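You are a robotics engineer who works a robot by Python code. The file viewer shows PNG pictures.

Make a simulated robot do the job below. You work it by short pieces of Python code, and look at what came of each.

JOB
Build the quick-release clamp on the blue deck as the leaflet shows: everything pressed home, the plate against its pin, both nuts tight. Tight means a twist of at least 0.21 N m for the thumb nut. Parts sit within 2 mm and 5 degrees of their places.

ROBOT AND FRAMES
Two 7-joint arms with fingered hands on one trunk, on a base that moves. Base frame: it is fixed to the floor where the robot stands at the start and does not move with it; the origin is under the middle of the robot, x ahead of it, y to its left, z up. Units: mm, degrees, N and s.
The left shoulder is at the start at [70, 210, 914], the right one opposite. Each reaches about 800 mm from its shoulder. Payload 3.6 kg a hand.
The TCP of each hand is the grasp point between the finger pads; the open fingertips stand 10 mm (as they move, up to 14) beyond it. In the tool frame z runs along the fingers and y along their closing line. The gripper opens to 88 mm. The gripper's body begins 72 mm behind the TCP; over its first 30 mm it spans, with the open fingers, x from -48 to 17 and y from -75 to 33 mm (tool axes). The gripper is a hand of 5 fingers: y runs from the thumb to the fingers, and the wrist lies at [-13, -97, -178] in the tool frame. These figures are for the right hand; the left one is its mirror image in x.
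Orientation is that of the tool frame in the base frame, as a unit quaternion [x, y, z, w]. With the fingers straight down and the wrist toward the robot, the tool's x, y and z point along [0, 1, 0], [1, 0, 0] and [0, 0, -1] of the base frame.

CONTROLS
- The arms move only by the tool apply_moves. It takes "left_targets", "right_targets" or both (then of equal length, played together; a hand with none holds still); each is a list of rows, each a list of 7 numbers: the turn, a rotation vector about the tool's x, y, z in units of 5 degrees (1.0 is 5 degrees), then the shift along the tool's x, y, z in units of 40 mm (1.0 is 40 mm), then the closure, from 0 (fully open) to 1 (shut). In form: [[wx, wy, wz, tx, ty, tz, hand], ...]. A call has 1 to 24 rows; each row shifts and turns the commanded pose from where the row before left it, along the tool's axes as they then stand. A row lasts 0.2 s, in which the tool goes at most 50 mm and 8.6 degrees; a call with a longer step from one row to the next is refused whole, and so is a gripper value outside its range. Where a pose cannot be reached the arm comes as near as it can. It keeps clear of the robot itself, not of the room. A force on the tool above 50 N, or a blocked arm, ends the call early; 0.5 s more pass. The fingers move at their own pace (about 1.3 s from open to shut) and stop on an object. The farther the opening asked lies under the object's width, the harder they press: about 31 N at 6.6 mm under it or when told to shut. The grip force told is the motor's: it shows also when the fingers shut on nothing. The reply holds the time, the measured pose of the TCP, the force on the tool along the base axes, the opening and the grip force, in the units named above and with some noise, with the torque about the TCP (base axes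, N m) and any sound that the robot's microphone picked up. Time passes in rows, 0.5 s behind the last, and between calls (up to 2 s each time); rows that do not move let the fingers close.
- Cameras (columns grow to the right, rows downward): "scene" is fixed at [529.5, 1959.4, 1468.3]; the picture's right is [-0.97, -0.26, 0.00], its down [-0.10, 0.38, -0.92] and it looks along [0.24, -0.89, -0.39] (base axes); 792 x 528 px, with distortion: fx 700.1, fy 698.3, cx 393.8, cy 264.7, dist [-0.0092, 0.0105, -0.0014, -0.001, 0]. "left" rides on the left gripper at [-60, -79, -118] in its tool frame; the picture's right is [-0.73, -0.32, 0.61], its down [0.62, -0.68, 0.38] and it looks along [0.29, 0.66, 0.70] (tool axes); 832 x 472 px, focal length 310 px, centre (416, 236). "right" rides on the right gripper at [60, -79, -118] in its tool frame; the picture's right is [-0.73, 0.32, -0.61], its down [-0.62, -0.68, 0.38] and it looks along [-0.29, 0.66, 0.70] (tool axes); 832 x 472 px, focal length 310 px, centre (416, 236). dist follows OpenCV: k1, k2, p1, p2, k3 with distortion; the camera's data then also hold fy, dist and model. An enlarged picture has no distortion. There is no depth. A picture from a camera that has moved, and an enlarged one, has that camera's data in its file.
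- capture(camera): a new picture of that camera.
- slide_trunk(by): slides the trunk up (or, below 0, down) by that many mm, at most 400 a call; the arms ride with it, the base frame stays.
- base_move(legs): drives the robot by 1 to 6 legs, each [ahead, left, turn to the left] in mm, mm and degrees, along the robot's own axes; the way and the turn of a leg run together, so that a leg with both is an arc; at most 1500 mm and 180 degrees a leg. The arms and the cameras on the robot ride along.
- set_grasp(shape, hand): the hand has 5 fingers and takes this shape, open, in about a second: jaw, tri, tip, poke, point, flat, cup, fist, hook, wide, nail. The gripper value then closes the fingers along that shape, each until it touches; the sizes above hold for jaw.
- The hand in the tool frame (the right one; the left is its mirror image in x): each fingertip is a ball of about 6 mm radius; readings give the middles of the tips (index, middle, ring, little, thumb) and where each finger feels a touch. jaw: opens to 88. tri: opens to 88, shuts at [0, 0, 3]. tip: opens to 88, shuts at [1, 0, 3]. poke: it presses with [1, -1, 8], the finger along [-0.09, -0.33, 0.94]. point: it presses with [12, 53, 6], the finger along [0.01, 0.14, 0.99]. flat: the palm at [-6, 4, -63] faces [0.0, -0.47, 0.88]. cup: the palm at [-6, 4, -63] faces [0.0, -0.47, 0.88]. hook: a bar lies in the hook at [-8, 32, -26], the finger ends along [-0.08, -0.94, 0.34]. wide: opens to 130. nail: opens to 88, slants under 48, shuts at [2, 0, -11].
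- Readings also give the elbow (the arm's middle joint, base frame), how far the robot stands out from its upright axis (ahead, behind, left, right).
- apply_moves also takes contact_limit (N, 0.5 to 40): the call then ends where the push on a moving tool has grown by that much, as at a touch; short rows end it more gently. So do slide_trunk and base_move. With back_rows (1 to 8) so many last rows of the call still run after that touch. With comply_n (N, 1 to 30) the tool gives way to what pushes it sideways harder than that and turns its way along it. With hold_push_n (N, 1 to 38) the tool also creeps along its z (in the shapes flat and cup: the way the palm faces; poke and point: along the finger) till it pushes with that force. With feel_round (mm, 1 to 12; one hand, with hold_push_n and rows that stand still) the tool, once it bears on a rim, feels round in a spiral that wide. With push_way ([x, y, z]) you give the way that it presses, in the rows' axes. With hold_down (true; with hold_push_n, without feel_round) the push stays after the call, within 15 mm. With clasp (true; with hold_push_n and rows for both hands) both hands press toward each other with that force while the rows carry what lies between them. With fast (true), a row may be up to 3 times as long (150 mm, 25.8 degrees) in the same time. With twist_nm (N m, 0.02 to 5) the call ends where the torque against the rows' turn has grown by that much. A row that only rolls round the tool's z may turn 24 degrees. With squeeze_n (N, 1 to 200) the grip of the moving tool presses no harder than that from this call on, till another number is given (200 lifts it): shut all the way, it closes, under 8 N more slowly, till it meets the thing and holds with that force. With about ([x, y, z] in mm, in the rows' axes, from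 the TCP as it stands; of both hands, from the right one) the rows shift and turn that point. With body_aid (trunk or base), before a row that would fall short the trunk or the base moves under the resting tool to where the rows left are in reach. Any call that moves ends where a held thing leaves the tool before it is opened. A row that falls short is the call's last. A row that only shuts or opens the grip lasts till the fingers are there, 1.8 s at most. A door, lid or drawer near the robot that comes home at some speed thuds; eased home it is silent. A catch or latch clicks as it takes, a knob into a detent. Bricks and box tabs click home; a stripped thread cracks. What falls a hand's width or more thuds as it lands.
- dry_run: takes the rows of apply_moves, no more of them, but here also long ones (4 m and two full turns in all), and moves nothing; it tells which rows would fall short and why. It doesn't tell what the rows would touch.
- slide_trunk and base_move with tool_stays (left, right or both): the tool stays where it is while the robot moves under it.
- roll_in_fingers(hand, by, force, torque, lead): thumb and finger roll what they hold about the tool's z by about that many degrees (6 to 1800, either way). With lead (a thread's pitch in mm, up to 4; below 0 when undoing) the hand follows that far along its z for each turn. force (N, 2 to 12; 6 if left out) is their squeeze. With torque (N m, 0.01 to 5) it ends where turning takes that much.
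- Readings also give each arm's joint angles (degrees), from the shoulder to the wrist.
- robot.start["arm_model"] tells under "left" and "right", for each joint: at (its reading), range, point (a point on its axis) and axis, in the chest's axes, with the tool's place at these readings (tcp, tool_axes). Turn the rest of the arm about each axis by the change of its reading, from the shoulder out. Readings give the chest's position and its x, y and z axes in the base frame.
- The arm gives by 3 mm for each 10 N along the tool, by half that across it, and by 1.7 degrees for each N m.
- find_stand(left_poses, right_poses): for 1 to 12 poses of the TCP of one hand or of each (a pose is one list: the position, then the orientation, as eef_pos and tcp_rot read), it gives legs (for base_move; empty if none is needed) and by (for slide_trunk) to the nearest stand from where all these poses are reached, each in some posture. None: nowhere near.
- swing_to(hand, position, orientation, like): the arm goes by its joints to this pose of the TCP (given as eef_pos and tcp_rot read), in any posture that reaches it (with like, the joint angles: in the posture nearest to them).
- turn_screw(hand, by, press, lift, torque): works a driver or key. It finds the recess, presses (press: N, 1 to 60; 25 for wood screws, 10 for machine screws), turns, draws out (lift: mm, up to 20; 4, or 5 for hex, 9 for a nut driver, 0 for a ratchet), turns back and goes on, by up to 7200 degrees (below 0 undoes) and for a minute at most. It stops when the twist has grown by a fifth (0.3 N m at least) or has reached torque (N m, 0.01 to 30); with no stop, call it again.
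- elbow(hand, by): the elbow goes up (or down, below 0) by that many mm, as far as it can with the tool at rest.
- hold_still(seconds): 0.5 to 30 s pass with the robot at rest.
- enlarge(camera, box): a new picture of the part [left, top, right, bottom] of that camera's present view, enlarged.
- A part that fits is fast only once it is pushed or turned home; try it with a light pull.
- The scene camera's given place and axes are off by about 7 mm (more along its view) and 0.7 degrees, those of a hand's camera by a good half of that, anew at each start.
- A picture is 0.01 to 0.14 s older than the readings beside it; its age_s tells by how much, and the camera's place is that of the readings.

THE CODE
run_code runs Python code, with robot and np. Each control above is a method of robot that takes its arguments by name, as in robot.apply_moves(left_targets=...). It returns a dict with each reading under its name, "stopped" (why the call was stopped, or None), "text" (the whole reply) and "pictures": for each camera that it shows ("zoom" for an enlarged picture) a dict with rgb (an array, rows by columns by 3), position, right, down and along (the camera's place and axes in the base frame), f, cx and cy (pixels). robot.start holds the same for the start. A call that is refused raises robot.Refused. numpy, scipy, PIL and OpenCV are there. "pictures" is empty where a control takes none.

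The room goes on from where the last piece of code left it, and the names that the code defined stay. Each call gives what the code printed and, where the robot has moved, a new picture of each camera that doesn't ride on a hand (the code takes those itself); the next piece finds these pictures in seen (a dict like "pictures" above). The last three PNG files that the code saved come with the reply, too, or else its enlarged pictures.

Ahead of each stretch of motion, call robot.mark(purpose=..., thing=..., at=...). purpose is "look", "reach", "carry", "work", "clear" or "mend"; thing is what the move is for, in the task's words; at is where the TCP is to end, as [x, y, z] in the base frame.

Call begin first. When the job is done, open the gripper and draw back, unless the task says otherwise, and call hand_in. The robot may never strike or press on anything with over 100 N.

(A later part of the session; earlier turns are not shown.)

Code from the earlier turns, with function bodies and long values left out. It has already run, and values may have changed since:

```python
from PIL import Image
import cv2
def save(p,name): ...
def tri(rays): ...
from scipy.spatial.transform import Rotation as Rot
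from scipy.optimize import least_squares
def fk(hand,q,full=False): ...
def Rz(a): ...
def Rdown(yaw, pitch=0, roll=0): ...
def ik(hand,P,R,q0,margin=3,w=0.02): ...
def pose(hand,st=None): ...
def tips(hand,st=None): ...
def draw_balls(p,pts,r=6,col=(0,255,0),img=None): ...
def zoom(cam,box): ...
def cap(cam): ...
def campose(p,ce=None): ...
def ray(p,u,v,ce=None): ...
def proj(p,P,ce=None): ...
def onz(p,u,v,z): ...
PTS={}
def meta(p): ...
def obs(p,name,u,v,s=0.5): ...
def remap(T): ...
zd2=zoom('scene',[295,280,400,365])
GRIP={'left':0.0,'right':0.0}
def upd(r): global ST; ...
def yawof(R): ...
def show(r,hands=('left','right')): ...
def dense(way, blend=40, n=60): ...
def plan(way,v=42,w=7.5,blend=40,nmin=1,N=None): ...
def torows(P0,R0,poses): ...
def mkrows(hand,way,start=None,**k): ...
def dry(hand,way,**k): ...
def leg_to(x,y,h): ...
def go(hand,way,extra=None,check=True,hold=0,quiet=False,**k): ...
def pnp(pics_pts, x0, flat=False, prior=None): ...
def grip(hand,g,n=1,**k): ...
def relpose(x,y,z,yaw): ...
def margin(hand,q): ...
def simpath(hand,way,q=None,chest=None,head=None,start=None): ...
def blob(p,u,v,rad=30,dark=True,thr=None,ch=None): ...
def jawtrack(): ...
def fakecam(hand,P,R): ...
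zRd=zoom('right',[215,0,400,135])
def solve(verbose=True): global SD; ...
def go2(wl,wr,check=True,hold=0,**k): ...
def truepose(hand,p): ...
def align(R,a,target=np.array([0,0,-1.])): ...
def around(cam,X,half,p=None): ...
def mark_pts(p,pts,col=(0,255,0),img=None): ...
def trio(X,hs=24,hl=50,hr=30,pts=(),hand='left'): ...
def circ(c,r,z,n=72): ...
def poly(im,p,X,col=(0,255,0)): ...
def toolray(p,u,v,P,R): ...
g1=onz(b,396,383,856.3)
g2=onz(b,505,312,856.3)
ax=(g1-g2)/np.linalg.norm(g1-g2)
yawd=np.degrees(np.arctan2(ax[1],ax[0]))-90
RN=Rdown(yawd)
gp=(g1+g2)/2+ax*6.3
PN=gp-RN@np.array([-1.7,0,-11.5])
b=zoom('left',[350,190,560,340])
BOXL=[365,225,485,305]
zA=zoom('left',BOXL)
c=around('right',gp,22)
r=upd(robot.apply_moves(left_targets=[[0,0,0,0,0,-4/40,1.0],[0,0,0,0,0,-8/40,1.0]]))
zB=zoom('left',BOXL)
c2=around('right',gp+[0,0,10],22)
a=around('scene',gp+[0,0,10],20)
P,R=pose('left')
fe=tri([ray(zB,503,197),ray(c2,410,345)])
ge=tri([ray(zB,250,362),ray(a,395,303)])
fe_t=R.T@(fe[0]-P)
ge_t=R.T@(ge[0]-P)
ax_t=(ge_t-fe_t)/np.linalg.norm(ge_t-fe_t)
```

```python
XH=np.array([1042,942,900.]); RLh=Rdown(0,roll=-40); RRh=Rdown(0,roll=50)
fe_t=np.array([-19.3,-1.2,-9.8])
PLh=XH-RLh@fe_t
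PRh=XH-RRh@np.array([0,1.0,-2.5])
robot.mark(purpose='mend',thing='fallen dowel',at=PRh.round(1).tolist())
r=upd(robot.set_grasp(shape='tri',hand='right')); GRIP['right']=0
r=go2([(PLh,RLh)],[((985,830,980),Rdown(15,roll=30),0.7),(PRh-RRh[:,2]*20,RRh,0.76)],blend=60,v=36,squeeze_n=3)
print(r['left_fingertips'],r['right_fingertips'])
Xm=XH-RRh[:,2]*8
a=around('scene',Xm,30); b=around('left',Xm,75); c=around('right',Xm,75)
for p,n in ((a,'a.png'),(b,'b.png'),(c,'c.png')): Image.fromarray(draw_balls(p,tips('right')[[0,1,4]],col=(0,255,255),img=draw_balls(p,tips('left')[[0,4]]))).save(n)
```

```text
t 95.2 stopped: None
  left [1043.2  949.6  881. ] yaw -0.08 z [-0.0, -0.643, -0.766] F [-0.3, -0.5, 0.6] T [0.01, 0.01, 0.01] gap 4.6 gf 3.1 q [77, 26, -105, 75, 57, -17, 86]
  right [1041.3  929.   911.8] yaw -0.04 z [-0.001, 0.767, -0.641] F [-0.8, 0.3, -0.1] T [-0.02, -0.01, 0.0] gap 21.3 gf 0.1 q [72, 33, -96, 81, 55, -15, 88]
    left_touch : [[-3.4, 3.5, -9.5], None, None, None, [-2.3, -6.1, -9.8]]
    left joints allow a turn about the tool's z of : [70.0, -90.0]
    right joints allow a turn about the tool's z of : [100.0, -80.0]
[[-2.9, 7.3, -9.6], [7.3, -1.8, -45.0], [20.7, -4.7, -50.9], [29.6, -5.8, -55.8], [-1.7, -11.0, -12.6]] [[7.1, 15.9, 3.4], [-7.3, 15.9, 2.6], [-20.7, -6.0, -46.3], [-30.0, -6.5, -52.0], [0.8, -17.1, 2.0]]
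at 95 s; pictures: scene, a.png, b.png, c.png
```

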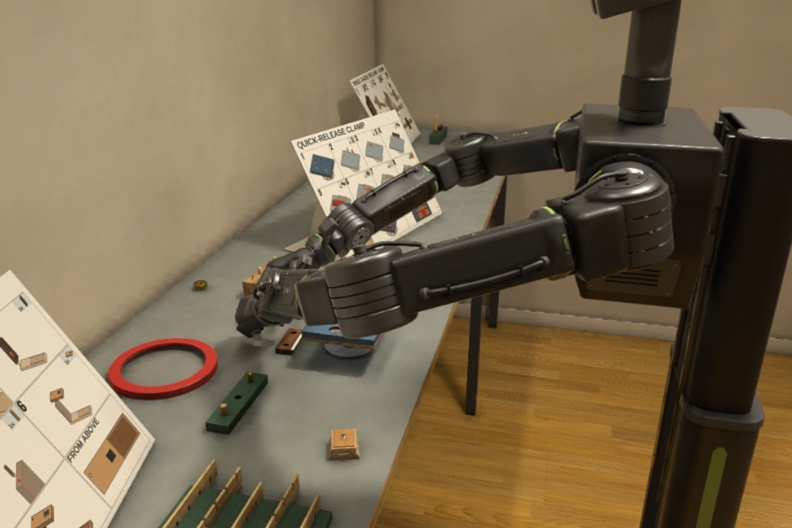

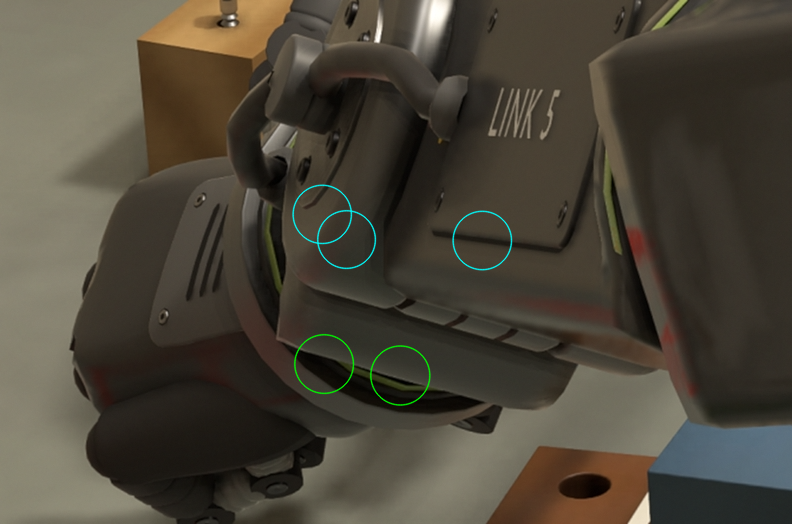

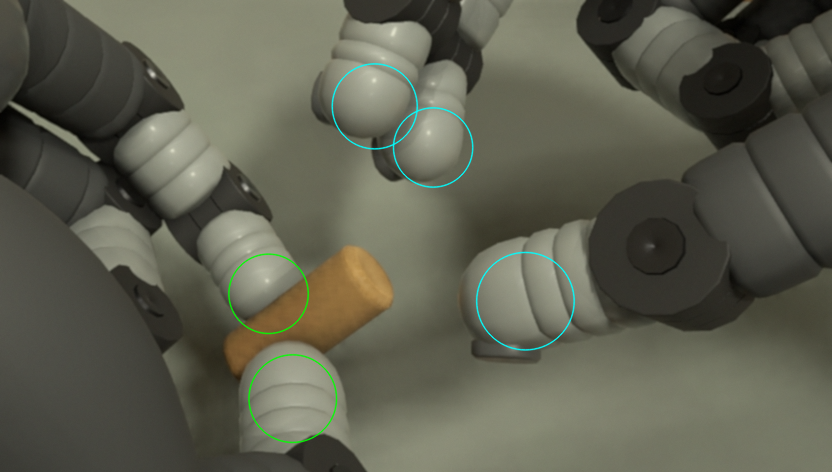

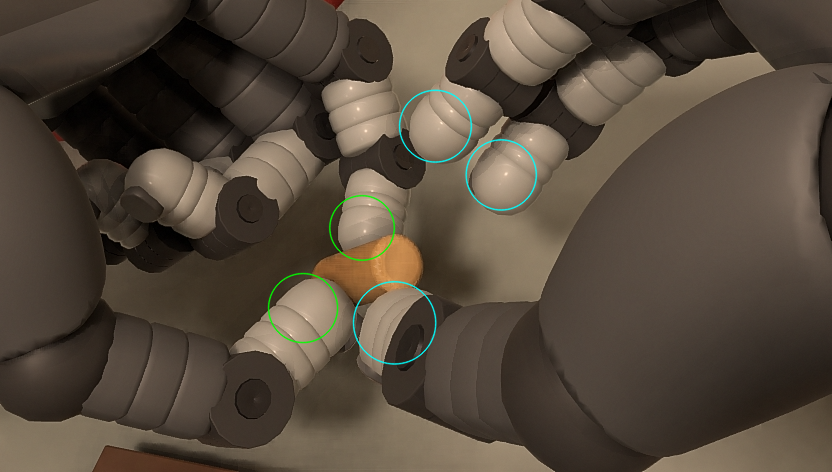

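```python
Pr,Rr=pose('right')
def T2(ub,uc): 
    X,e=tri([ray(b,*ub),ray(c,*uc)]); return Rr.T@(X-Pr),round(e[0],2)
print('index',T2((371,98),(438,126)));print('middle',T2((428,141),(503,179)));print('thumb',T2((517,291),(394,324)))
print('free',T2((368,277),(399,262)));print('grip end',T2((243,357),(336,282)))
print('Lindex',T2((268,283),(368,225)),'Lthumb',T2((293,392),(313,315)))
```

```text
index (array([ 6.9, 16.7,  3.3]), 0.61)
middle (array([-7.8, 16.5,  2.9]), 0.92)
thumb (array([  0.9, -16.4,   2.2]), 0.8)
free (array([-3.8,  1.5, 19.2]), 0.97)
grip end (array([-3.9,  3.5, 41.8]), 1.64)
Lindex (array([-1.4, 10.6, 32.3]), 0.46) Lthumb (array([-0.1, -8. , 34.6]), 0.9)
at 95 s; pictures: none, as the robot has not moved
```

```python
d=np.array([-3.7,0.7,20.5])
rows=[[0,0,0,*(np.array([d[0]*.7,d[1]*.7,d[2]*.4])/40),0.78],[0,0,0,*(np.array([d[0]*.3,d[1]*.3,d[2]*.42])/40),0.8],[0,0,0,0,0,d[2]*.18/40,0.84],[0,0,0,0,0,0,1.0]]
r=upd(robot.apply_moves(right_targets=rows,squeeze_n=3)); GRIP['right']=1.0; show(r); print(r['left_fingertips'],r['right_fingertips'])
b=around('left',XH,55); c=around('right',XH,55)
for p,n in ((b,'b.png'),(c,'c.png')): save(p,n)
```

```text
t 97.5 stopped: None
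  left [1042.9  950.4  880.7] yaw -0.08 z [-0.0, -0.643, -0.766] F [0.6, 1.6, -2.3] T [-0.01, -0.01, -0.01] gap 4.0 gf 3.1 q [77, 26, -105, 75, 57, -17, 86]
  right [1041.3  940.9  896.1] yaw -0.04 z [-0.001, 0.767, -0.641] F [-0.6, -2.0, 1.6] T [0.02, 0.01, 0.0] gap 0.2 gf 3.2 q [69, 31, -94, 78, 52, -14, 89]
    left_touch : [[-4.0, 3.9, -10.1], None, None, None, [-3.2, -8.8, -9.1]]
    right_touch : [[5.0, 3.9, 6.2], [-2.6, 1.8, 3.8], None, None, [-0.2, -8.0, 4.9]]
    right joints allow a turn about the tool's z of : [100.0, -70.0]
[[-2.9, 7.3, -9.6], [7.3, -1.8, -45.0], [20.7, -4.7, -50.9], [29.6, -5.8, -55.8], [-1.7, -11.0, -12.6]] [[7.4, 6.0, 2.9], [-7.1, 4.3, 3.0], [-21.5, -6.4, -49.3], [-31.1, -6.3, -53.8], [-1.0, -11.9, 3.4]]
at 98 s; pictures: scene, b.png, c.png
```

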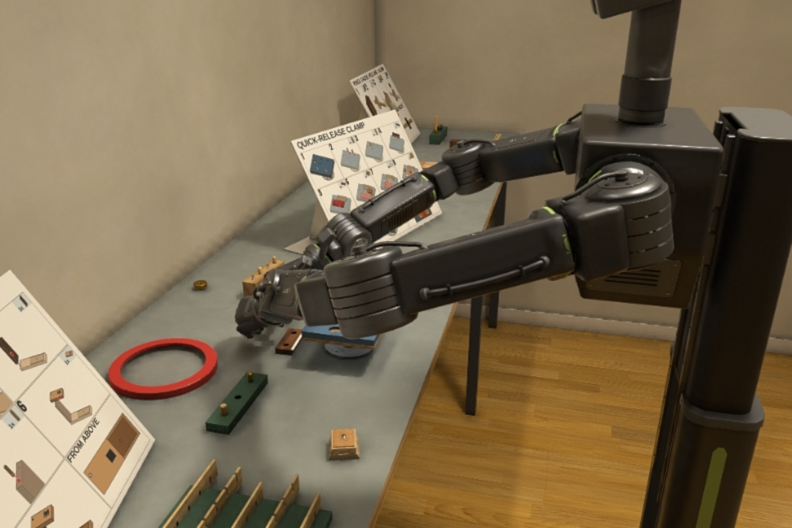

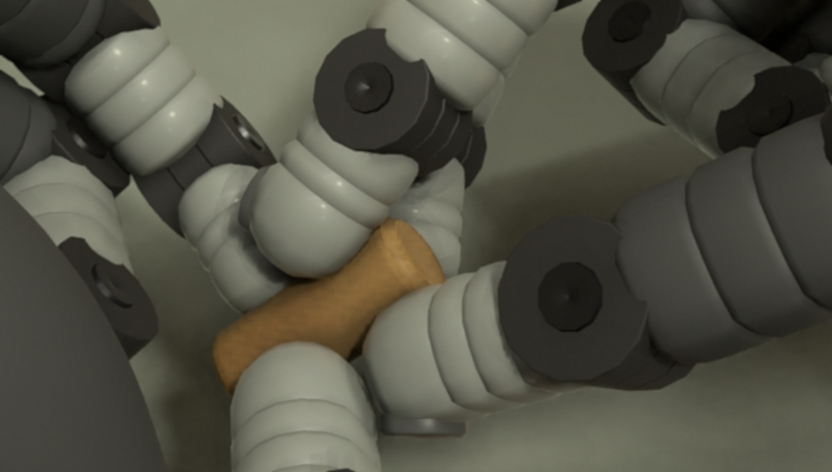

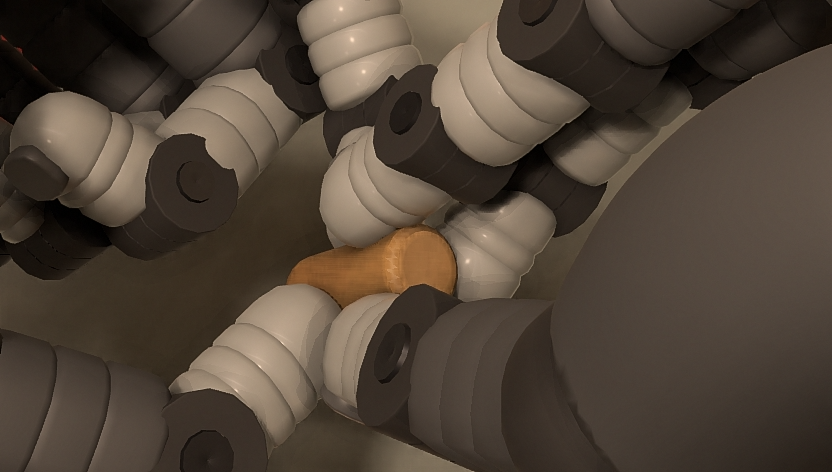

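```python
r=upd(robot.apply_moves(left_targets=[[0,0,0,0,0,0,0.8],[0,0,0,3/40,0,0,0.74],[0,0,0,9/40,0,-3/40,0.72]])); GRIP['left']=0.72; show(r); print(r['right_fingertips'])
b=around('left',XH,55); c=around('right',XH,45)
for p,n in ((b,'b.png'),(c,'c.png')): save(p,n)
```

```text
t 99.4 stopped: None
  left [1043.1  962.2  874.8] yaw -0.08 z [-0.0, -0.643, -0.766] F [0.4, 0.1, -0.2] T [0.02, -0.02, 0.0] gap 25.7 gf 0.1 q [77, 27, -106, 75, 58, -16, 84]
  right [1041.7  943.3  895.4] yaw -0.04 z [-0.001, 0.767, -0.641] F [0.4, 0.2, 0.3] T [-0.03, 0.04, 0.02] gap 0.2 gf 3.0 q [69, 31, -94, 78, 52, -14, 89]
    right_touch : [[4.3, 1.2, 3.4], [-3.9, 0.8, 3.3], None, None, [-0.2, -6.0, 3.1]]
    left joints allow a turn about the tool's z of : [70.0, -90.0]
[[8.1, 4.7, 3.8], [-7.1, 4.3, 3.0], [-21.4, -5.0, -51.3], [-30.0, -6.4, -55.0], [-0.1, -10.6, 2.0]]
at 99 s; pictures: scene, b.png, c.png
```

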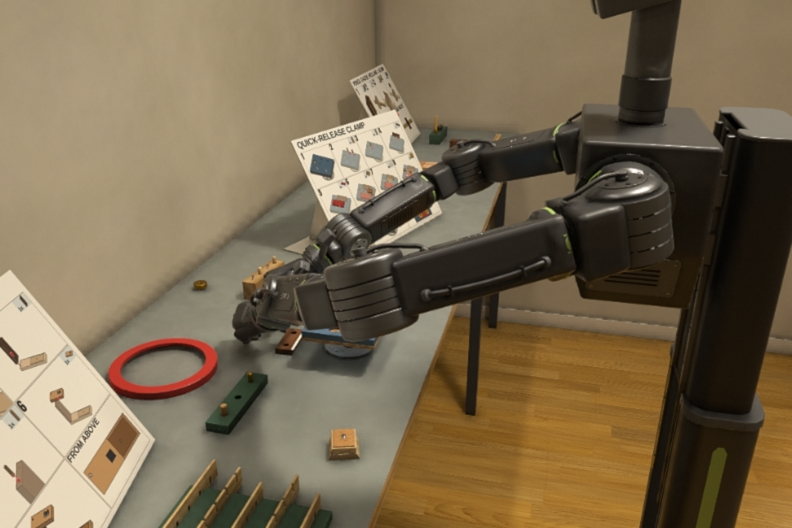

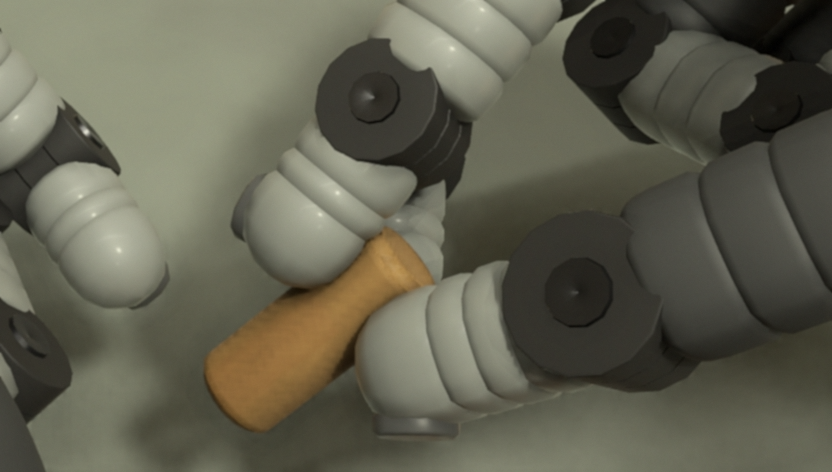

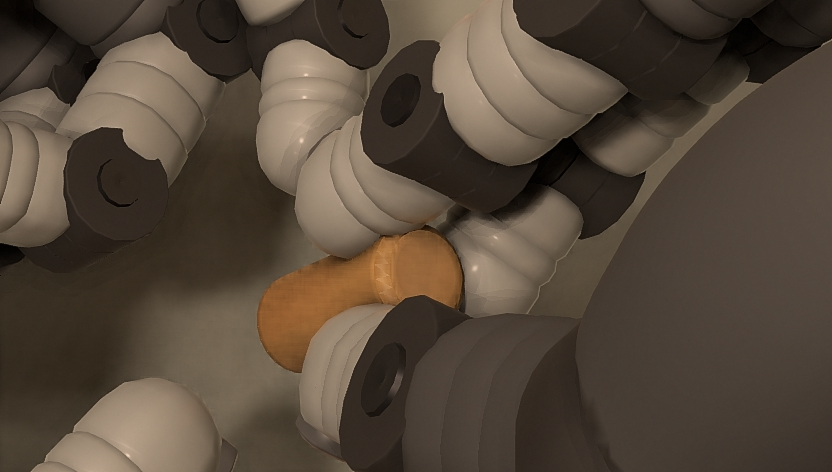

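```python
def sdf_cyl(X,c0,a,r,L,cr):
    d=X-c0; h=d@a; rad=np.linalg.norm(d-h[...,None]*a,axis=-1)
    q=np.stack([rad-(r-cr),np.abs(h-L/2)-(L/2-cr)],-1)
    return np.linalg.norm(np.maximum(q,0),axis=-1)+np.minimum(q.max(-1),0)-cr
def fitcyl(views,c0,a0,r=5,L=24,cr=1.5,offs=None,sig_tilt=30,fitL=False,prior=None):
    # views: [(pic,[(u,v)..])]; c0 = bottom centre, a0 = unit axis (bottom->top); offs: list of sigma for a free shift of each view
    a0=np.array(a0,float);a0/=np.linalg.norm(a0); e1=np.cross(a0,[1,0,0] if abs(a0[0])<.8 else [0,1,0]);e1/=np.linalg.norm(e1);e2=np.cross(a0,e1)
    offs=offs or [0]*len(views)
    rays=[[ray(p,u,v) for u,v in uv] for p,uv in views]
    ts=np.linspace(-L-r,L+r,1201)
    def unpack(x):
        a=a0+e1*np.radians(x[3])+e2*np.radians(x[4]); return x[:3],a/np.linalg.norm(a),L+(x[5] if fitL else 0)
    def f(x):
        c,a,LL=unpack(x); out=[]
        for k,rs in enumerate(rays):
            O=np.array([o for o,d in rs])+(x[6+3*k:9+3*k] if offs[k] else 0); D=np.array([d for o,d in rs])
            t0=np.einsum('ij,ij->i',c+a*LL/2-O,D)
            X=O[:,None]+D[:,None]*(t0[:,None]+ts)[...,None]
            out+=list(sdf_cyl(X,c,a,r,LL,cr).min(1)/0.15)
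            out+=list(x[6+3*k:9+3*k]/(offs[k] or 1))
        out+=[x[3]/sig_tilt,x[4]/sig_tilt,x[5]/3]+list((x[:3]-c0)/20)
        if prior: out+=list(prior(c,a))
        return np.array(out)
    s=least_squares(f,np.r_[c0,0,0,0,np.zeros(3*len(views))],loss='soft_l1',diff_step=None,x_scale=1.0,jac='3-point')
    c,a,LL=unpack(s.x); sd=np.sqrt(np.diag(np.linalg.inv(s.jac.T@s.jac)))
    print('bottom',np.round(c,2).tolist(),'axis',a.round(3).tolist(),'L %.1f'%LL,'sd',sd[:5].round(2).tolist(),'cost %.1f'%s.cost,'offs',s.x[6:].round(1).tolist())
    return c,a
def draw_cyl(p,c,a,r=5,L=24,img=None,col=(0,255,0),cr=1.5):
    im=p['rgb'].copy() if img is None else img
    e1=np.cross(a,[1,0,0] if abs(a[0])<.8 else [0,1,0]);e1/=np.linalg.norm(e1);e2=np.cross(a,e1); t=np.linspace(0,2*np.pi,48)
    X=np.vstack([c+a*h+rr*(np.outer(np.cos(t),e1)+np.outer(np.sin(t),e2)) for h,rr in ((0,r-cr),(cr*.3,r-cr*.3),(cr,r),(L-cr,r),(L-cr*.3,r-cr*.3),(L,r-cr))])
    h=cv2.convexHull((proj(p,X)*16).astype(np.int32)); cv2.polylines(im,[h],True,col,1,cv2.LINE_AA,4); return im
Pr,Rr=pose('right')
cb,ca=fitcyl([(b,[(207,362),(240,328),(286,289),(262,431),(310,400),(350,367),(210,392),(235,420),(385,231),(412,247),(432,280)]),(c,[(258,320),(268,288),(300,268),(330,255),(380,237),(425,229),(455,250),(462,280),(270,355),(298,372)])],Pr+Rr@[0,-1,21],-Rr[:,2],offs=[1.3,0],fitL=True)
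print('tool: bottom',Rr.T@(cb-Pr),'axis',(Rr.T@-ca).round(3).tolist())
Image.fromarray(draw_cyl(b,cb,ca)).save('b.png');Image.fromarray(draw_cyl(c,cb,ca)).save('c.png')
```

```text
bottom [1041.77, 959.1, 880.04] axis [-0.054, -0.742, 0.668] L 23.9 sd [0.9, 0.93, 1.71, 1.0, 1.03] cost 7.3 offs [-1.3, -0.9, -0.9, 0.0, 0.0, 0.0]
tool: bottom [-1.7  0.1 22. ] axis [-0.036, 0.055, 0.998]
at 99 s; pictures: b.png, c.png
```

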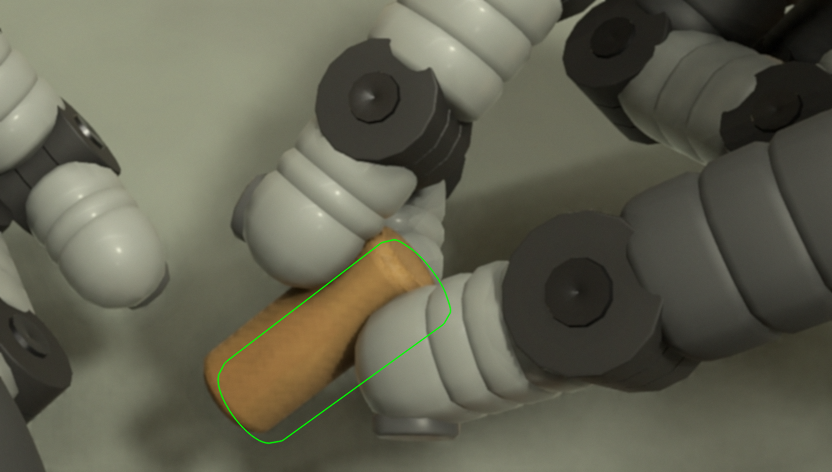

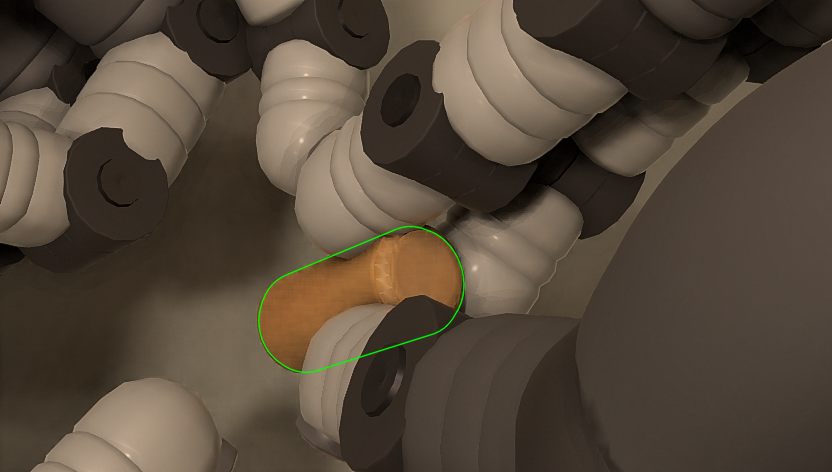

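```python
a_t=np.array([-0.036,0.055,0.998]); a_t/=np.linalg.norm(a_t); b_t=np.array([-1.0,-0.6,21.5])
YR=15
RI=align(Rdown(YR),a_t); PI=PTS['dh2']+[0,0,4]-RI@b_t
Pl,Rl=pose('left')
robot.mark(purpose='carry',thing='first dowel',at=(PI-[0,0,10]).round(1).tolist())
r=go2([(Pl+[0,50,15],Rdown(-3,roll=-32)),((990,1195,990),Rdown(-15))],[((1020,915,955),Rdown(5,roll=30)),(PI+[5,0,20],RI),(PI,RI)],v=28,w=6,blend=30)
print(r['right_fingertips'])
X=PTS['dh2']+[0,0,12]
a=around('scene',X,22); c=around('right',X,50)
pts=[PTS[n] for n in ('dh1','dh2','ph')]
Image.fromarray(mark_pts(a,pts)).save('a.png'); Image.fromarray(mark_pts(c,pts)).save('c.png'); cR=cap('right'); Image.fromarray(mark_pts(cR,pts)).save('b.png')
```

```text
t 102.1 stopped: None
  left [ 990.1 1195.8  989.5] yaw -14.95 z [-0.003, 0.0, -1.0] F [0.5, 0.2, -0.2] T [-0.04, -0.02, -0.03] gap 25.7 gf 0.1 q [110, 54, -122, 99, 78, -40, 36]
  right [933.6 918.8 944.5] yaw 14.93 z [-0.062, 0.015, -0.998] F [-0.1, 0.3, -0.9] T [0.01, -0.01, 0.03] gap 0.2 gf 2.7 q [98, 28, -112, 107, 56, -58, 81]
    right_touch : [[5.0, 2.5, 3.9], [-4.3, 2.4, 3.9], None, None, [-0.1, -6.3, 3.2]]
    left joints allow a turn about the tool's z of : [80.0, -100.0]
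    right joints allow a turn about the tool's z of : [100.0, -120.0]
[[8.1, 4.7, 3.8], [-7.1, 4.3, 3.0], [-21.4, -5.0, -51.3], [-30.0, -6.4, -55.0], [-0.1, -10.6, 2.0]]
at 102 s; pictures: scene, a.png, c.png, b.png
```

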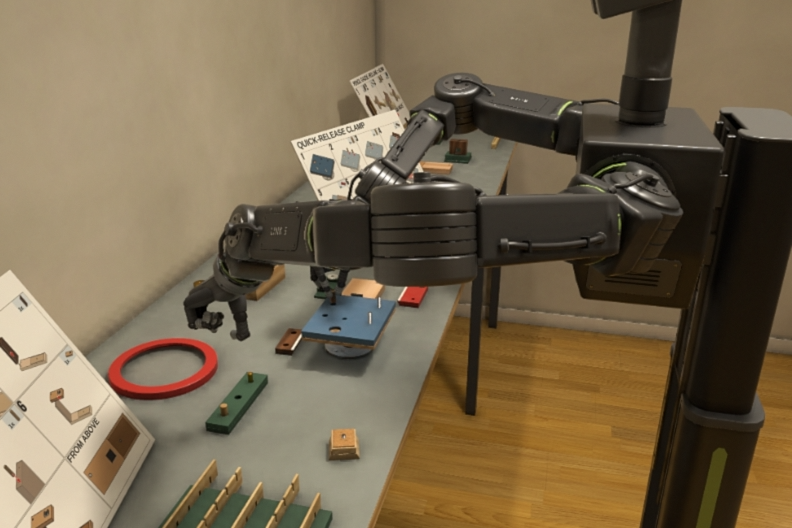

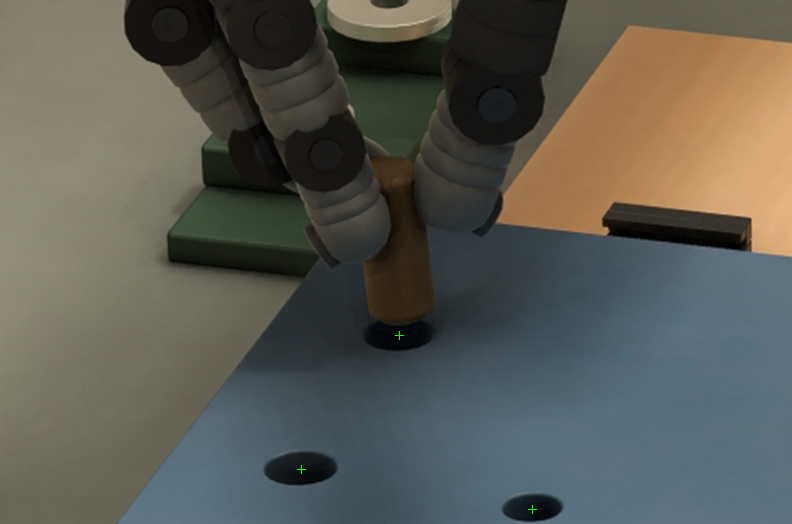

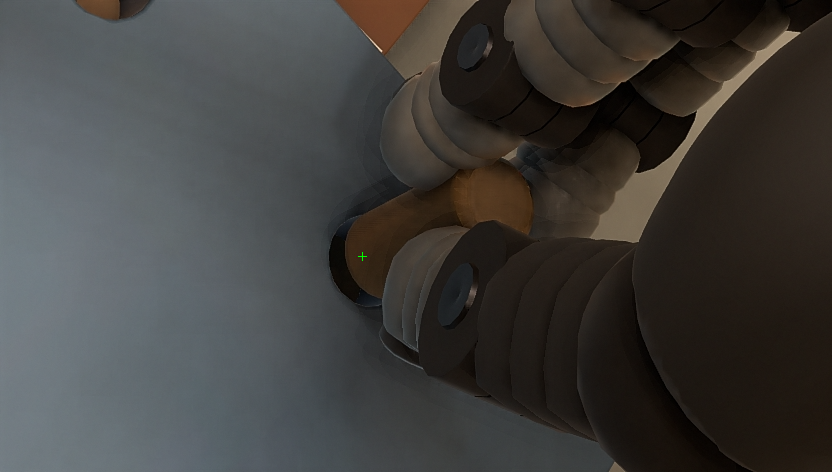

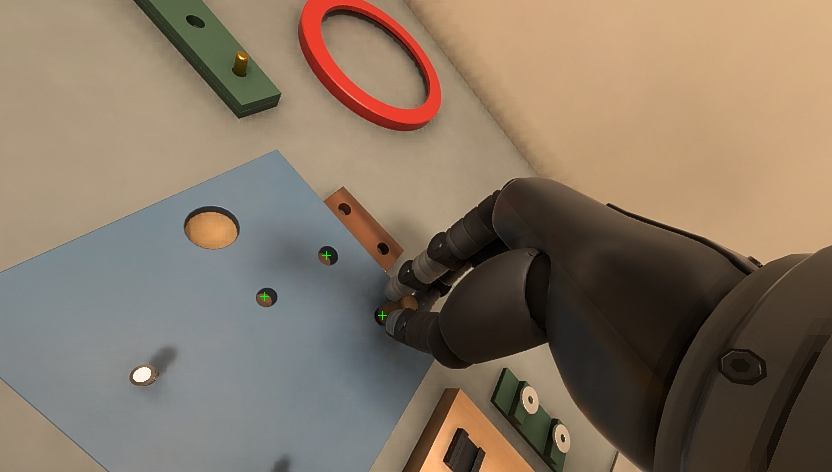

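```python
from scipy.ndimage import map_coordinates
def holefit(p,X,r,span=2.5,n=90,it=3,sel=None,dbg=None,freer=True):
    X=np.array(X,float).copy(); im=cv2.GaussianBlur(p['rgb'].astype(np.float32),(0,0),1.0)
    for k in range(it):
        t=np.linspace(0,2*np.pi,n,endpoint=False); rr=np.linspace(max(.3,r-span),r+span,81)
        W=X+np.stack([np.outer(np.cos(t),rr),np.outer(np.sin(t),rr),np.zeros((n,81))],-1); uv=proj(p,W)
        ok=(uv[...,0].min(1)>1)&(uv[...,0].max(1)<im.shape[1]-2)&(uv[...,1].min(1)>1)&(uv[...,1].max(1)<im.shape[0]-2)
        v=np.stack([map_coordinates(im[...,ch],[uv[...,1],uv[...,0]],order=1,mode='nearest') for ch in range(3)],-1)
        out=v[:,-6:].mean(1,keepdims=True); d=np.linalg.norm(v-out,axis=-1)/ (np.linalg.norm(out,axis=-1)+10)
        E=[]
        for i in range(n):
            if not ok[i] or (sel is not None and not sel(np.degrees(t[i]))): continue
            thr=max(0.12,min(0.3,0.5*d[i].max())); j=np.where(d[i]>thr)[0]
            if len(j) and j[-1]<76: j=j[-1]; fr=(d[i,j]-thr)/(d[i,j]-d[i,j+1]); E.append(W[i,j]+(W[i,j+1]-W[i,j])*fr)
        E=np.array(E)
        if len(E)<8: return None
        s=least_squares(lambda x:np.r_[np.linalg.norm(E[:,:2]-x[:2],axis=1)-x[2],(x[2]-r)*(0.01 if freer else 30)],[X[0],X[1],r],loss='cauchy',f_scale=.12)
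        X[:2]=s.x[:2]; r=s.x[2] if freer else r; span=max(1.2,span*.6)
    if dbg is not None: poly(dbg,p,circ(X,r,X[2]))
    return X,r,float(np.mean(np.abs(s.fun[:-1])<.2)),len(E)
RAD={'dh1':5.3,'dh2':5.3,'ph':4.3,'bh':12}
def shifted(p,d):
    q=dict(p); q['position']=np.array(p['position'])+d; return q
def locate(cam,names,addobs=True,half=None):
    # true offset of a hand camera from the deck's holes
    p0=cap(cam); L=[]
    for n in names:
        dist=np.linalg.norm(PTS[n]-p0['position']); z=around(cam,PTS[n],half or max(30,(RAD[n]+8)*310/dist*1.3),p0)
        h=holefit(z,PTS[n],RAD[n])
        if h is None or h[2]<.6: print('  skip',n,h); continue
        u=proj(z,h[0]); L.append((z,n,u)); print('  ',n,np.round(h[0]-PTS[n],2)[:2].tolist(),'r %.2f q %.2f'%h[1:3])
        if addobs: obs(z,n,u[0],u[1],.15)
    def f(d):
        return np.r_[np.concatenate([np.cross(PTS[n]-ray(z,*u)[0]-d,ray(z,*u)[1])/.12 for z,n,u in L]),d/1.5]
    s=least_squares(f,np.zeros(3)); print('  offset',s.x.round(2).tolist(),'cost %.1f'%s.cost); return s.x
for n in ('dh1','dh2','ph','bh'):
    h=holefit(zd2,PTS[n],RAD[n]); print(n,h); 
    h=holefit(zRd,PTS[n],RAD[n]); print(n,h)
dR=locate('right',['dh1','ph','bh'])
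cc=shifted(c,dR)
cb,ca=fitcyl([(a,[(366,270),(369,305),(430,245),(435,300),(385,321),(402,324),(425,318),(395,158),(410,160)]),(cc,[(346,243),(352,222),(380,205),(412,188),(356,278),(378,298),(490,159),(520,175),(532,205)])],PTS['dh2']+[0,0,4],[0,0,1])
print(cb-PTS['dh2'])
Image.fromarray(poly(draw_cyl(a,cb,ca),a,circ(PTS['dh2'],5.3,918.5),(255,255,0))).save('a.png');Image.fromarray(poly(draw_cyl(cc,cb,ca),cc,circ(PTS['dh2'],5.3,918.5),(255,255,0))).save('c.png')
```

```text
dh1 (array([930.7, 961.8, 918.4]), np.float64(5.222879090441641), 0.9333333333333333, 90)
dh1 (array([930.8, 962.3, 918.4]), np.float64(5.27008449884531), 1.0, 90)
dh2 (array([931.8, 918. , 918.5]), np.float64(5.220602512782566), 0.8666666666666667, 90)
dh2 (array([931.8, 918.1, 918.5]), np.float64(5.261779280214751), 1.0, 90)
ph (array([894.7, 964.1, 918.4]), np.float64(4.269335205818605), 1.0, 90)
ph (array([894.7, 964.6, 918.4]), np.float64(4.28348542331663), 1.0, 90)
bh (array([ 897.6, 1003.2,  918.6]), np.float64(10.15181004594064), 0.9777777777777777, 90)
bh (array([ 897.6, 1003.1,  918.6]), np.float64(10.142329634965032), 1.0, 68)
   dh1 [0.43, -1.02] r 5.35 q 1.00
   ph [0.33, -1.24] r 4.38 q 1.00
   bh [0.42, -1.23] r 10.30 q 1.00
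  offset [-0.42, 1.15, 0.12] cost 1.5
bottom [930.82, 918.67, 922.57] axis [0.049, 0.034, 0.998] L 24.0 sd [0.14, 0.17, 0.16, 0.87, 0.65] cost 8.7 offs [0.0, 0.0, 0.0, 0.0, 0.0, 0.0]
[-0.9  0.7  4.1]
at 102 s; pictures: a.png, c.png
```

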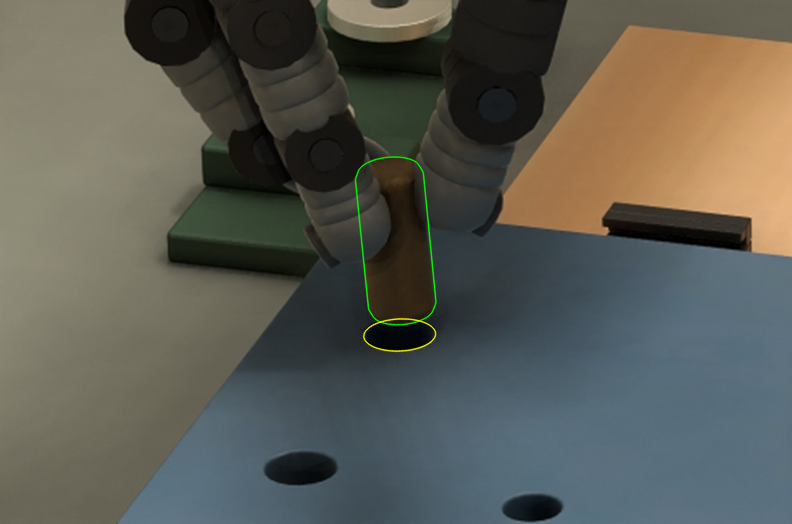

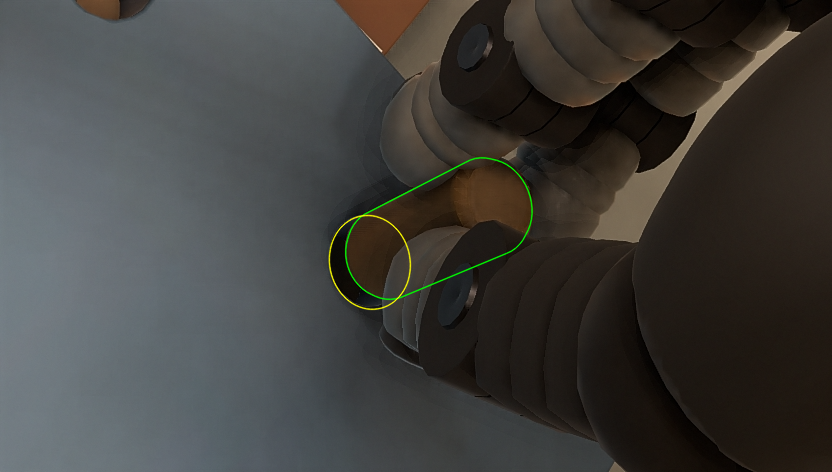

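```python
RAD['bh']=10.15;RAD['dh1']=RAD['dh2']=5.25;RAD['ph']=4.27
def aim(hand,doff,cb,ca,target,frac=1.0):
    P,R=pose(hand); Pt=P+doff
    R2=align(R,R.T@(-ca)); M=Rot.from_rotvec(Rot.from_matrix(R2@R.T).as_rotvec()*frac).as_matrix()
    return np.array(target)+M@(Pt-cb)-doff,M@R
P1,R1_=aim('right',dR,cb,ca,PTS['dh2']+[0,0,1.2],0.8)
robot.mark(purpose='work',thing='first dowel',at=(P1-[0,0,9]).round(1).tolist())
r=go('right',[(P1,R1_)],N=2,check=False)
dnR=(R1_.T@[0,0,-1.])
r=upd(robot.apply_moves(right_targets=[[0,0,0,*(dnR*1.5/40),1.0]]*7,contact_limit=3)); show(r,('right',))
X=PTS['dh2']+[0,0,12]
a=around('scene',X,22); c=around('right',X,50); save(a,'a.png'); save(c,'c.png')
```

```text
t 102.9 stopped: None
  right [933.5 918.2 940.9] yaw 14.97 z [-0.021, 0.039, -0.999] F [0.6, -0.9, -0.2] T [-0.02, -0.03, 0.01] gap 0.2 gf 2.7 q [97, 29, -112, 109, 51, -58, 84]
    right_touch : [[3.7, 0.4, 2.0], [-4.6, 2.1, 3.6], None, None, [-1.2, -5.9, 2.4]]
    right joints allow a turn about the tool's z of : [100.0, -40.0]
t 104.7 stopped: stopped in row 6 (right hand): the force on the tool changed by as much as was asked; the commanded pose now lies on the row's line, as far along as the tool got
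  right [934.7 917.8 936.9] yaw 14.80 z [-0.02, 0.043, -0.999] F [0.3, 0.4, -0.1] T [0.02, 0.02, -0.01] gap 0.2 gf 2.9 q [96, 29, -112, 109, 50, -58, 84]
    right_touch : [[5.1, 1.7, 3.5], [-3.5, 2.0, 2.8], None, None, [-0.9, -6.5, 2.3]]
    right joints allow a turn about the tool's z of : [100.0, -40.0]
    stopped in row 6 (right hand) : the force on the tool changed by as much as was asked; the commanded pose now lies on the row's line, as far along as the tool got
at 105 s; pictures: scene, a.png, c.png
```

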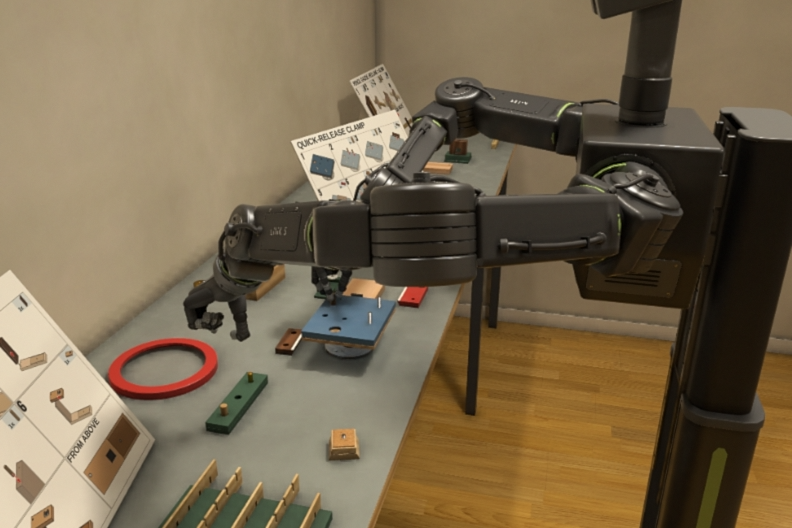

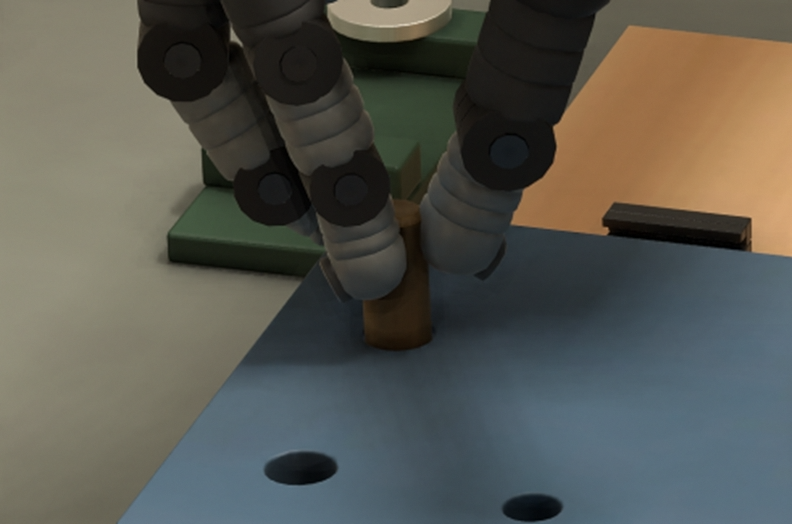

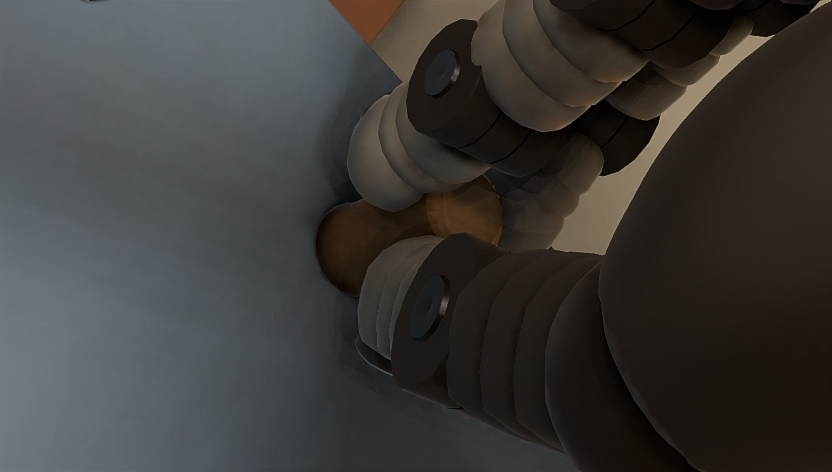

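```python
P,R=pose('right'); dnR=(R.T@[0,0,-1.]); sh=R.T@np.array([1.1,0.2,0])
r=upd(robot.apply_moves(right_targets=[[0,0,0,*(sh/40),1.0]]+[[0,0,0,0,0,0,1.0]]*4,hold_push_n=6,push_way=dnR.tolist(),squeeze_n=5)); show(r,('right',)); print(r['right_fingertips'])
a=around('scene',X,22); c=around('right',X,50); save(a,'a.png'); save(c,'c.png')
```

```text
t 105.9 stopped: None
  right [933.7 917.2 935.2] yaw 14.80 z [-0.02, 0.043, -0.999] F [-1.9, 1.1, 5.3] T [0.02, -0.01, -0.02] gap 0.3 gf 5.3 q [96, 29, -112, 108, 50, -57, 84]
    left_mean force : [-0.33, 0.12, 0.02]
    right_mean force : [-0.81, -0.23, 4.32]
    right_touch : [[4.4, 1.1, 3.1], [-3.6, 1.2, 3.1], None, None, [-0.4, -4.3, 2.2]]
    right joints allow a turn about the tool's z of : [100.0, -40.0]
[[8.4, 0.5, 3.2], [-8.0, 4.2, 3.0], [-20.5, -3.6, -53.3], [-30.8, -4.5, -58.2], [-1.4, -9.9, 2.6]]
at 106 s; pictures: scene, a.png, c.png
```

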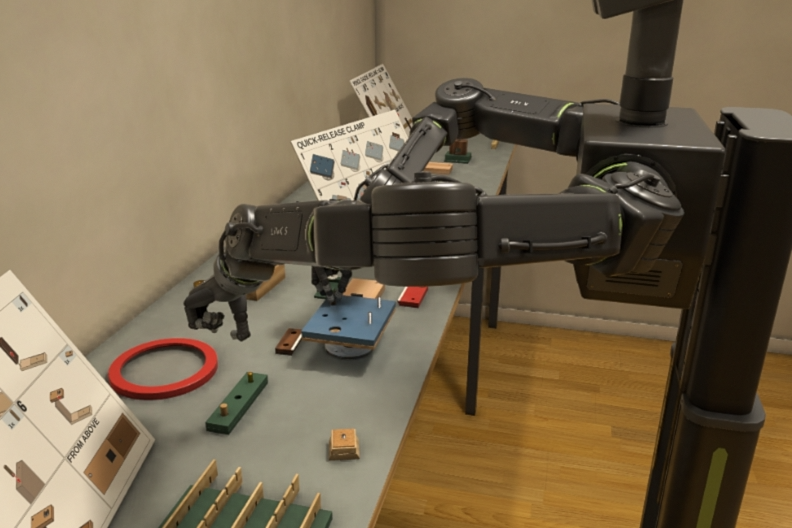

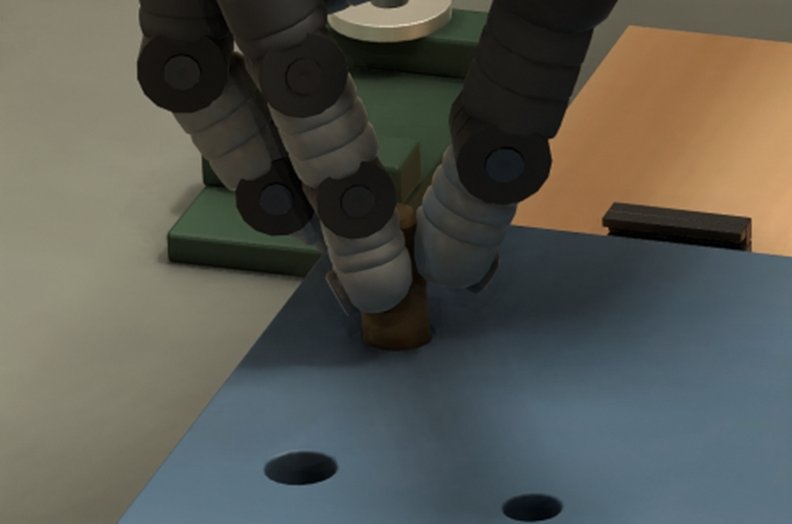

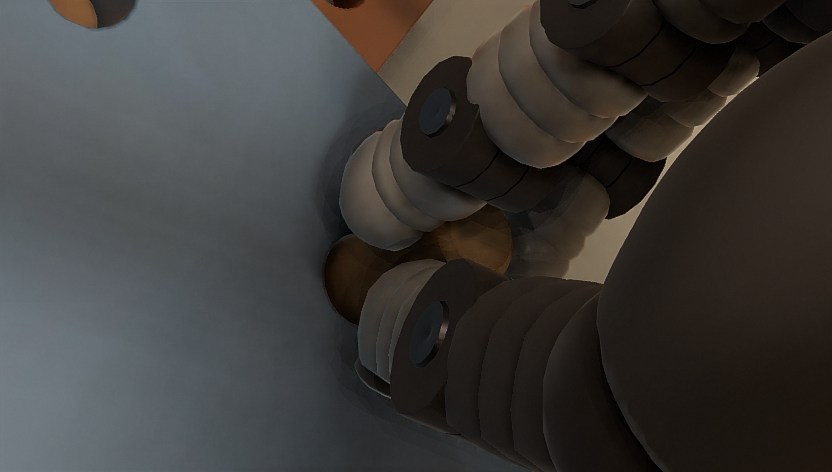

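```python
P,R=pose('right')
r=grip('right',0.76,squeeze_n=200)
fdir=np.array([-0.09,-0.33,0.94]); fdir/=np.linalg.norm(fdir)
RK=align(Rdown(YR),fdir)
r=go('right',[(P+[0,0,14],R),(PTS['dh2']+[0,0,46],RK)],v=14,w=6,blend=6)
r=upd(robot.set_grasp(shape='poke',hand='right')); GRIP['right']=0; show(r,('right',)); print(r['right_fingertips']); print(tips('right'))
X=PTS['dh2']+[0,0,20]
a=around('scene',X,26); c=around('right',X+[0,0,5],70); Image.fromarray(draw_balls(a,tips('right')[:1])).save('a.png'); Image.fromarray(draw_balls(c,tips('right')[:1])).save('c.png')
```

```text
t 108.2 stopped: None
  right [934.  917.4 935.3] yaw 14.80 z [-0.02, 0.043, -0.999] F [0.2, -0.8, -0.1] T [0.0, -0.05, -0.04] gap 22.1 gf 0.0 q [96, 29, -112, 108, 50, -58, 84]
    left_mean force : [0.02, 0.0, 0.29]
    right_mean force : [-0.62, -0.06, 0.45]
    right joints allow a turn about the tool's z of : [100.0, -40.0]
  tips [[7.7, 16.4, 2.9], [-6.4, 16.9, 3.5], [-19.7, -6.3, -47.3], [-30.9, -7.1, -52.2], [0.2, -17.2, 2.3]]
t 109.8 stopped: None
  right [931.2 918.3 961.5] yaw 14.51 z [0.293, 0.173, -0.94] F [-0.7, 0.0, 0.5] T [0.0, 0.03, -0.01] gap 22.1 gf 0.1 q [91, 35, -112, 121, 19, -63, 101]
    right joints allow a turn about the tool's z of : [80.0, -360.0]
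t 111.4 stopped: None
  right [931.2 918.2 961.5] yaw 14.46 z [0.293, 0.17, -0.941] F [0.1, 0.6, 0.2] T [0.0, -0.01, 0.0] gap 0.0 gf 0.1 q [91, 35, -112, 121, 19, -63, 101]
[[0.5, 5.1, 3.5], [-9.0, -2.9, -34.7], [-21.2, -6.2, -42.5], [-32.9, -6.6, -46.5], [9.2, 0.5, -32.0]]
[[ 936.8  920.5  959.9]
 [ 920.9  903.   992.4]
 [ 918.9  889.2  997.6]
 [ 920.7  877.2 1000.2]
 [ 919.7  921.7  992.6]]
at 111 s; pictures: scene, a.png, c.png
```

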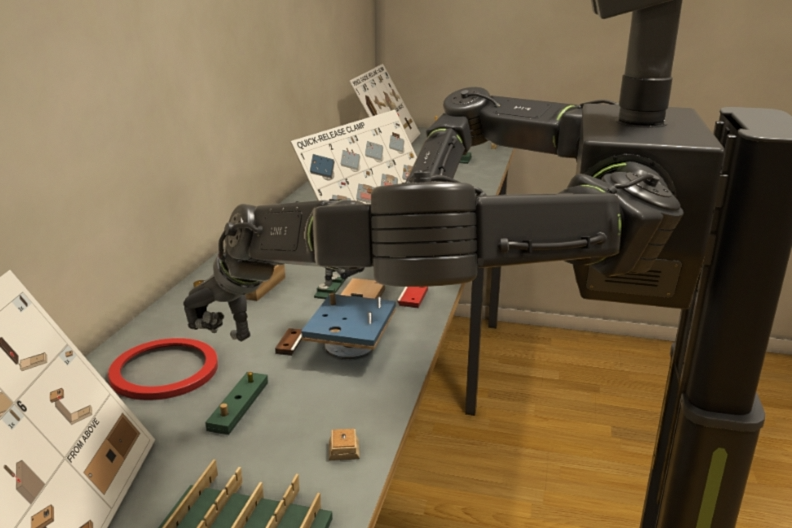

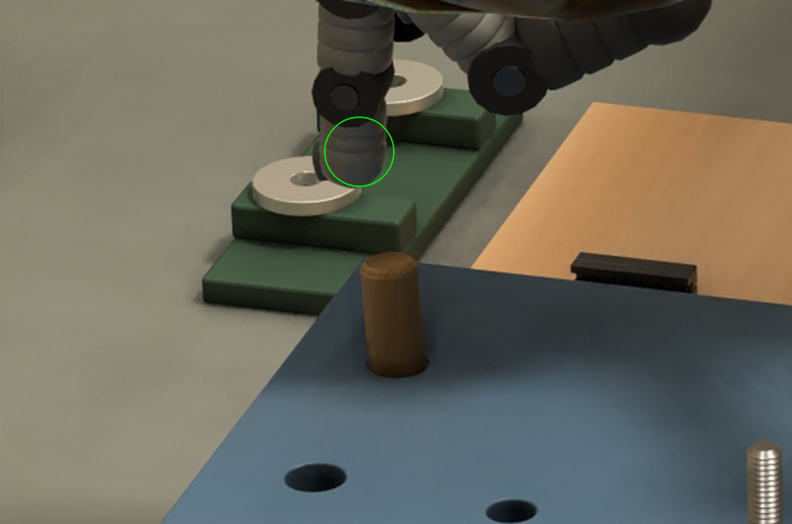

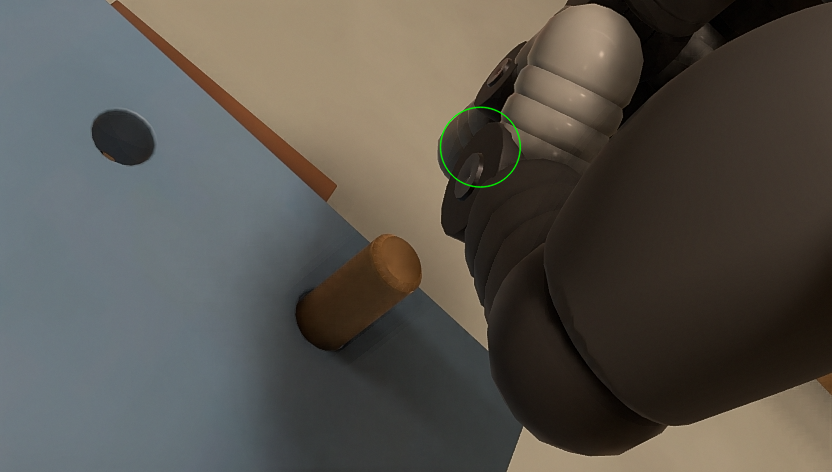

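```python
dR=locate('right',['dh1','ph','bh']); cc=shifted(c,dR)
cb,ca=fitcyl([(a,[(361,272),(364,315),(367,355),(419,268),(423,310),(426,350),(388,252),(370,256),(408,255)]),(cc,[(372,243),(340,269),(310,294),(415,291),(380,317),(350,341),(392,235),(413,249),(421,272)])],PTS['dh2']+[0,0,-4],[0,0,1])
top=cb+24*ca; ft=tri([ray(a,355,156),ray(cc,477,152)]); print('top',top,'finger',ft, tips('right')[0]+dR)
```

```text
dh1 [-1.18, -0.63] r 5.22 q 1.00
   ph [-0.94, -0.8] r 4.26 q 1.00
   bh [-0.82, -1.16] r 10.14 q 1.00
  offset [0.02, 0.48, 1.36] cost 1.2
bottom [931.86, 917.94, 913.78] axis [0.061, -0.05, 0.997] L 24.0 sd [0.29, 0.18, 0.12, 0.66, 0.94] cost 4.0 offs [0.0, 0.0, 0.0, 0.0, 0.0, 0.0]
top [933.3 916.7 937.7] finger (array([937.6, 920.6, 959.2]), [0.30366375002045687, 0.30366375002018536]) [936.8 921.  961.3]
at 111 s; pictures: 309_zoom.png, 310_zoom.png, 311_zoom.png
```

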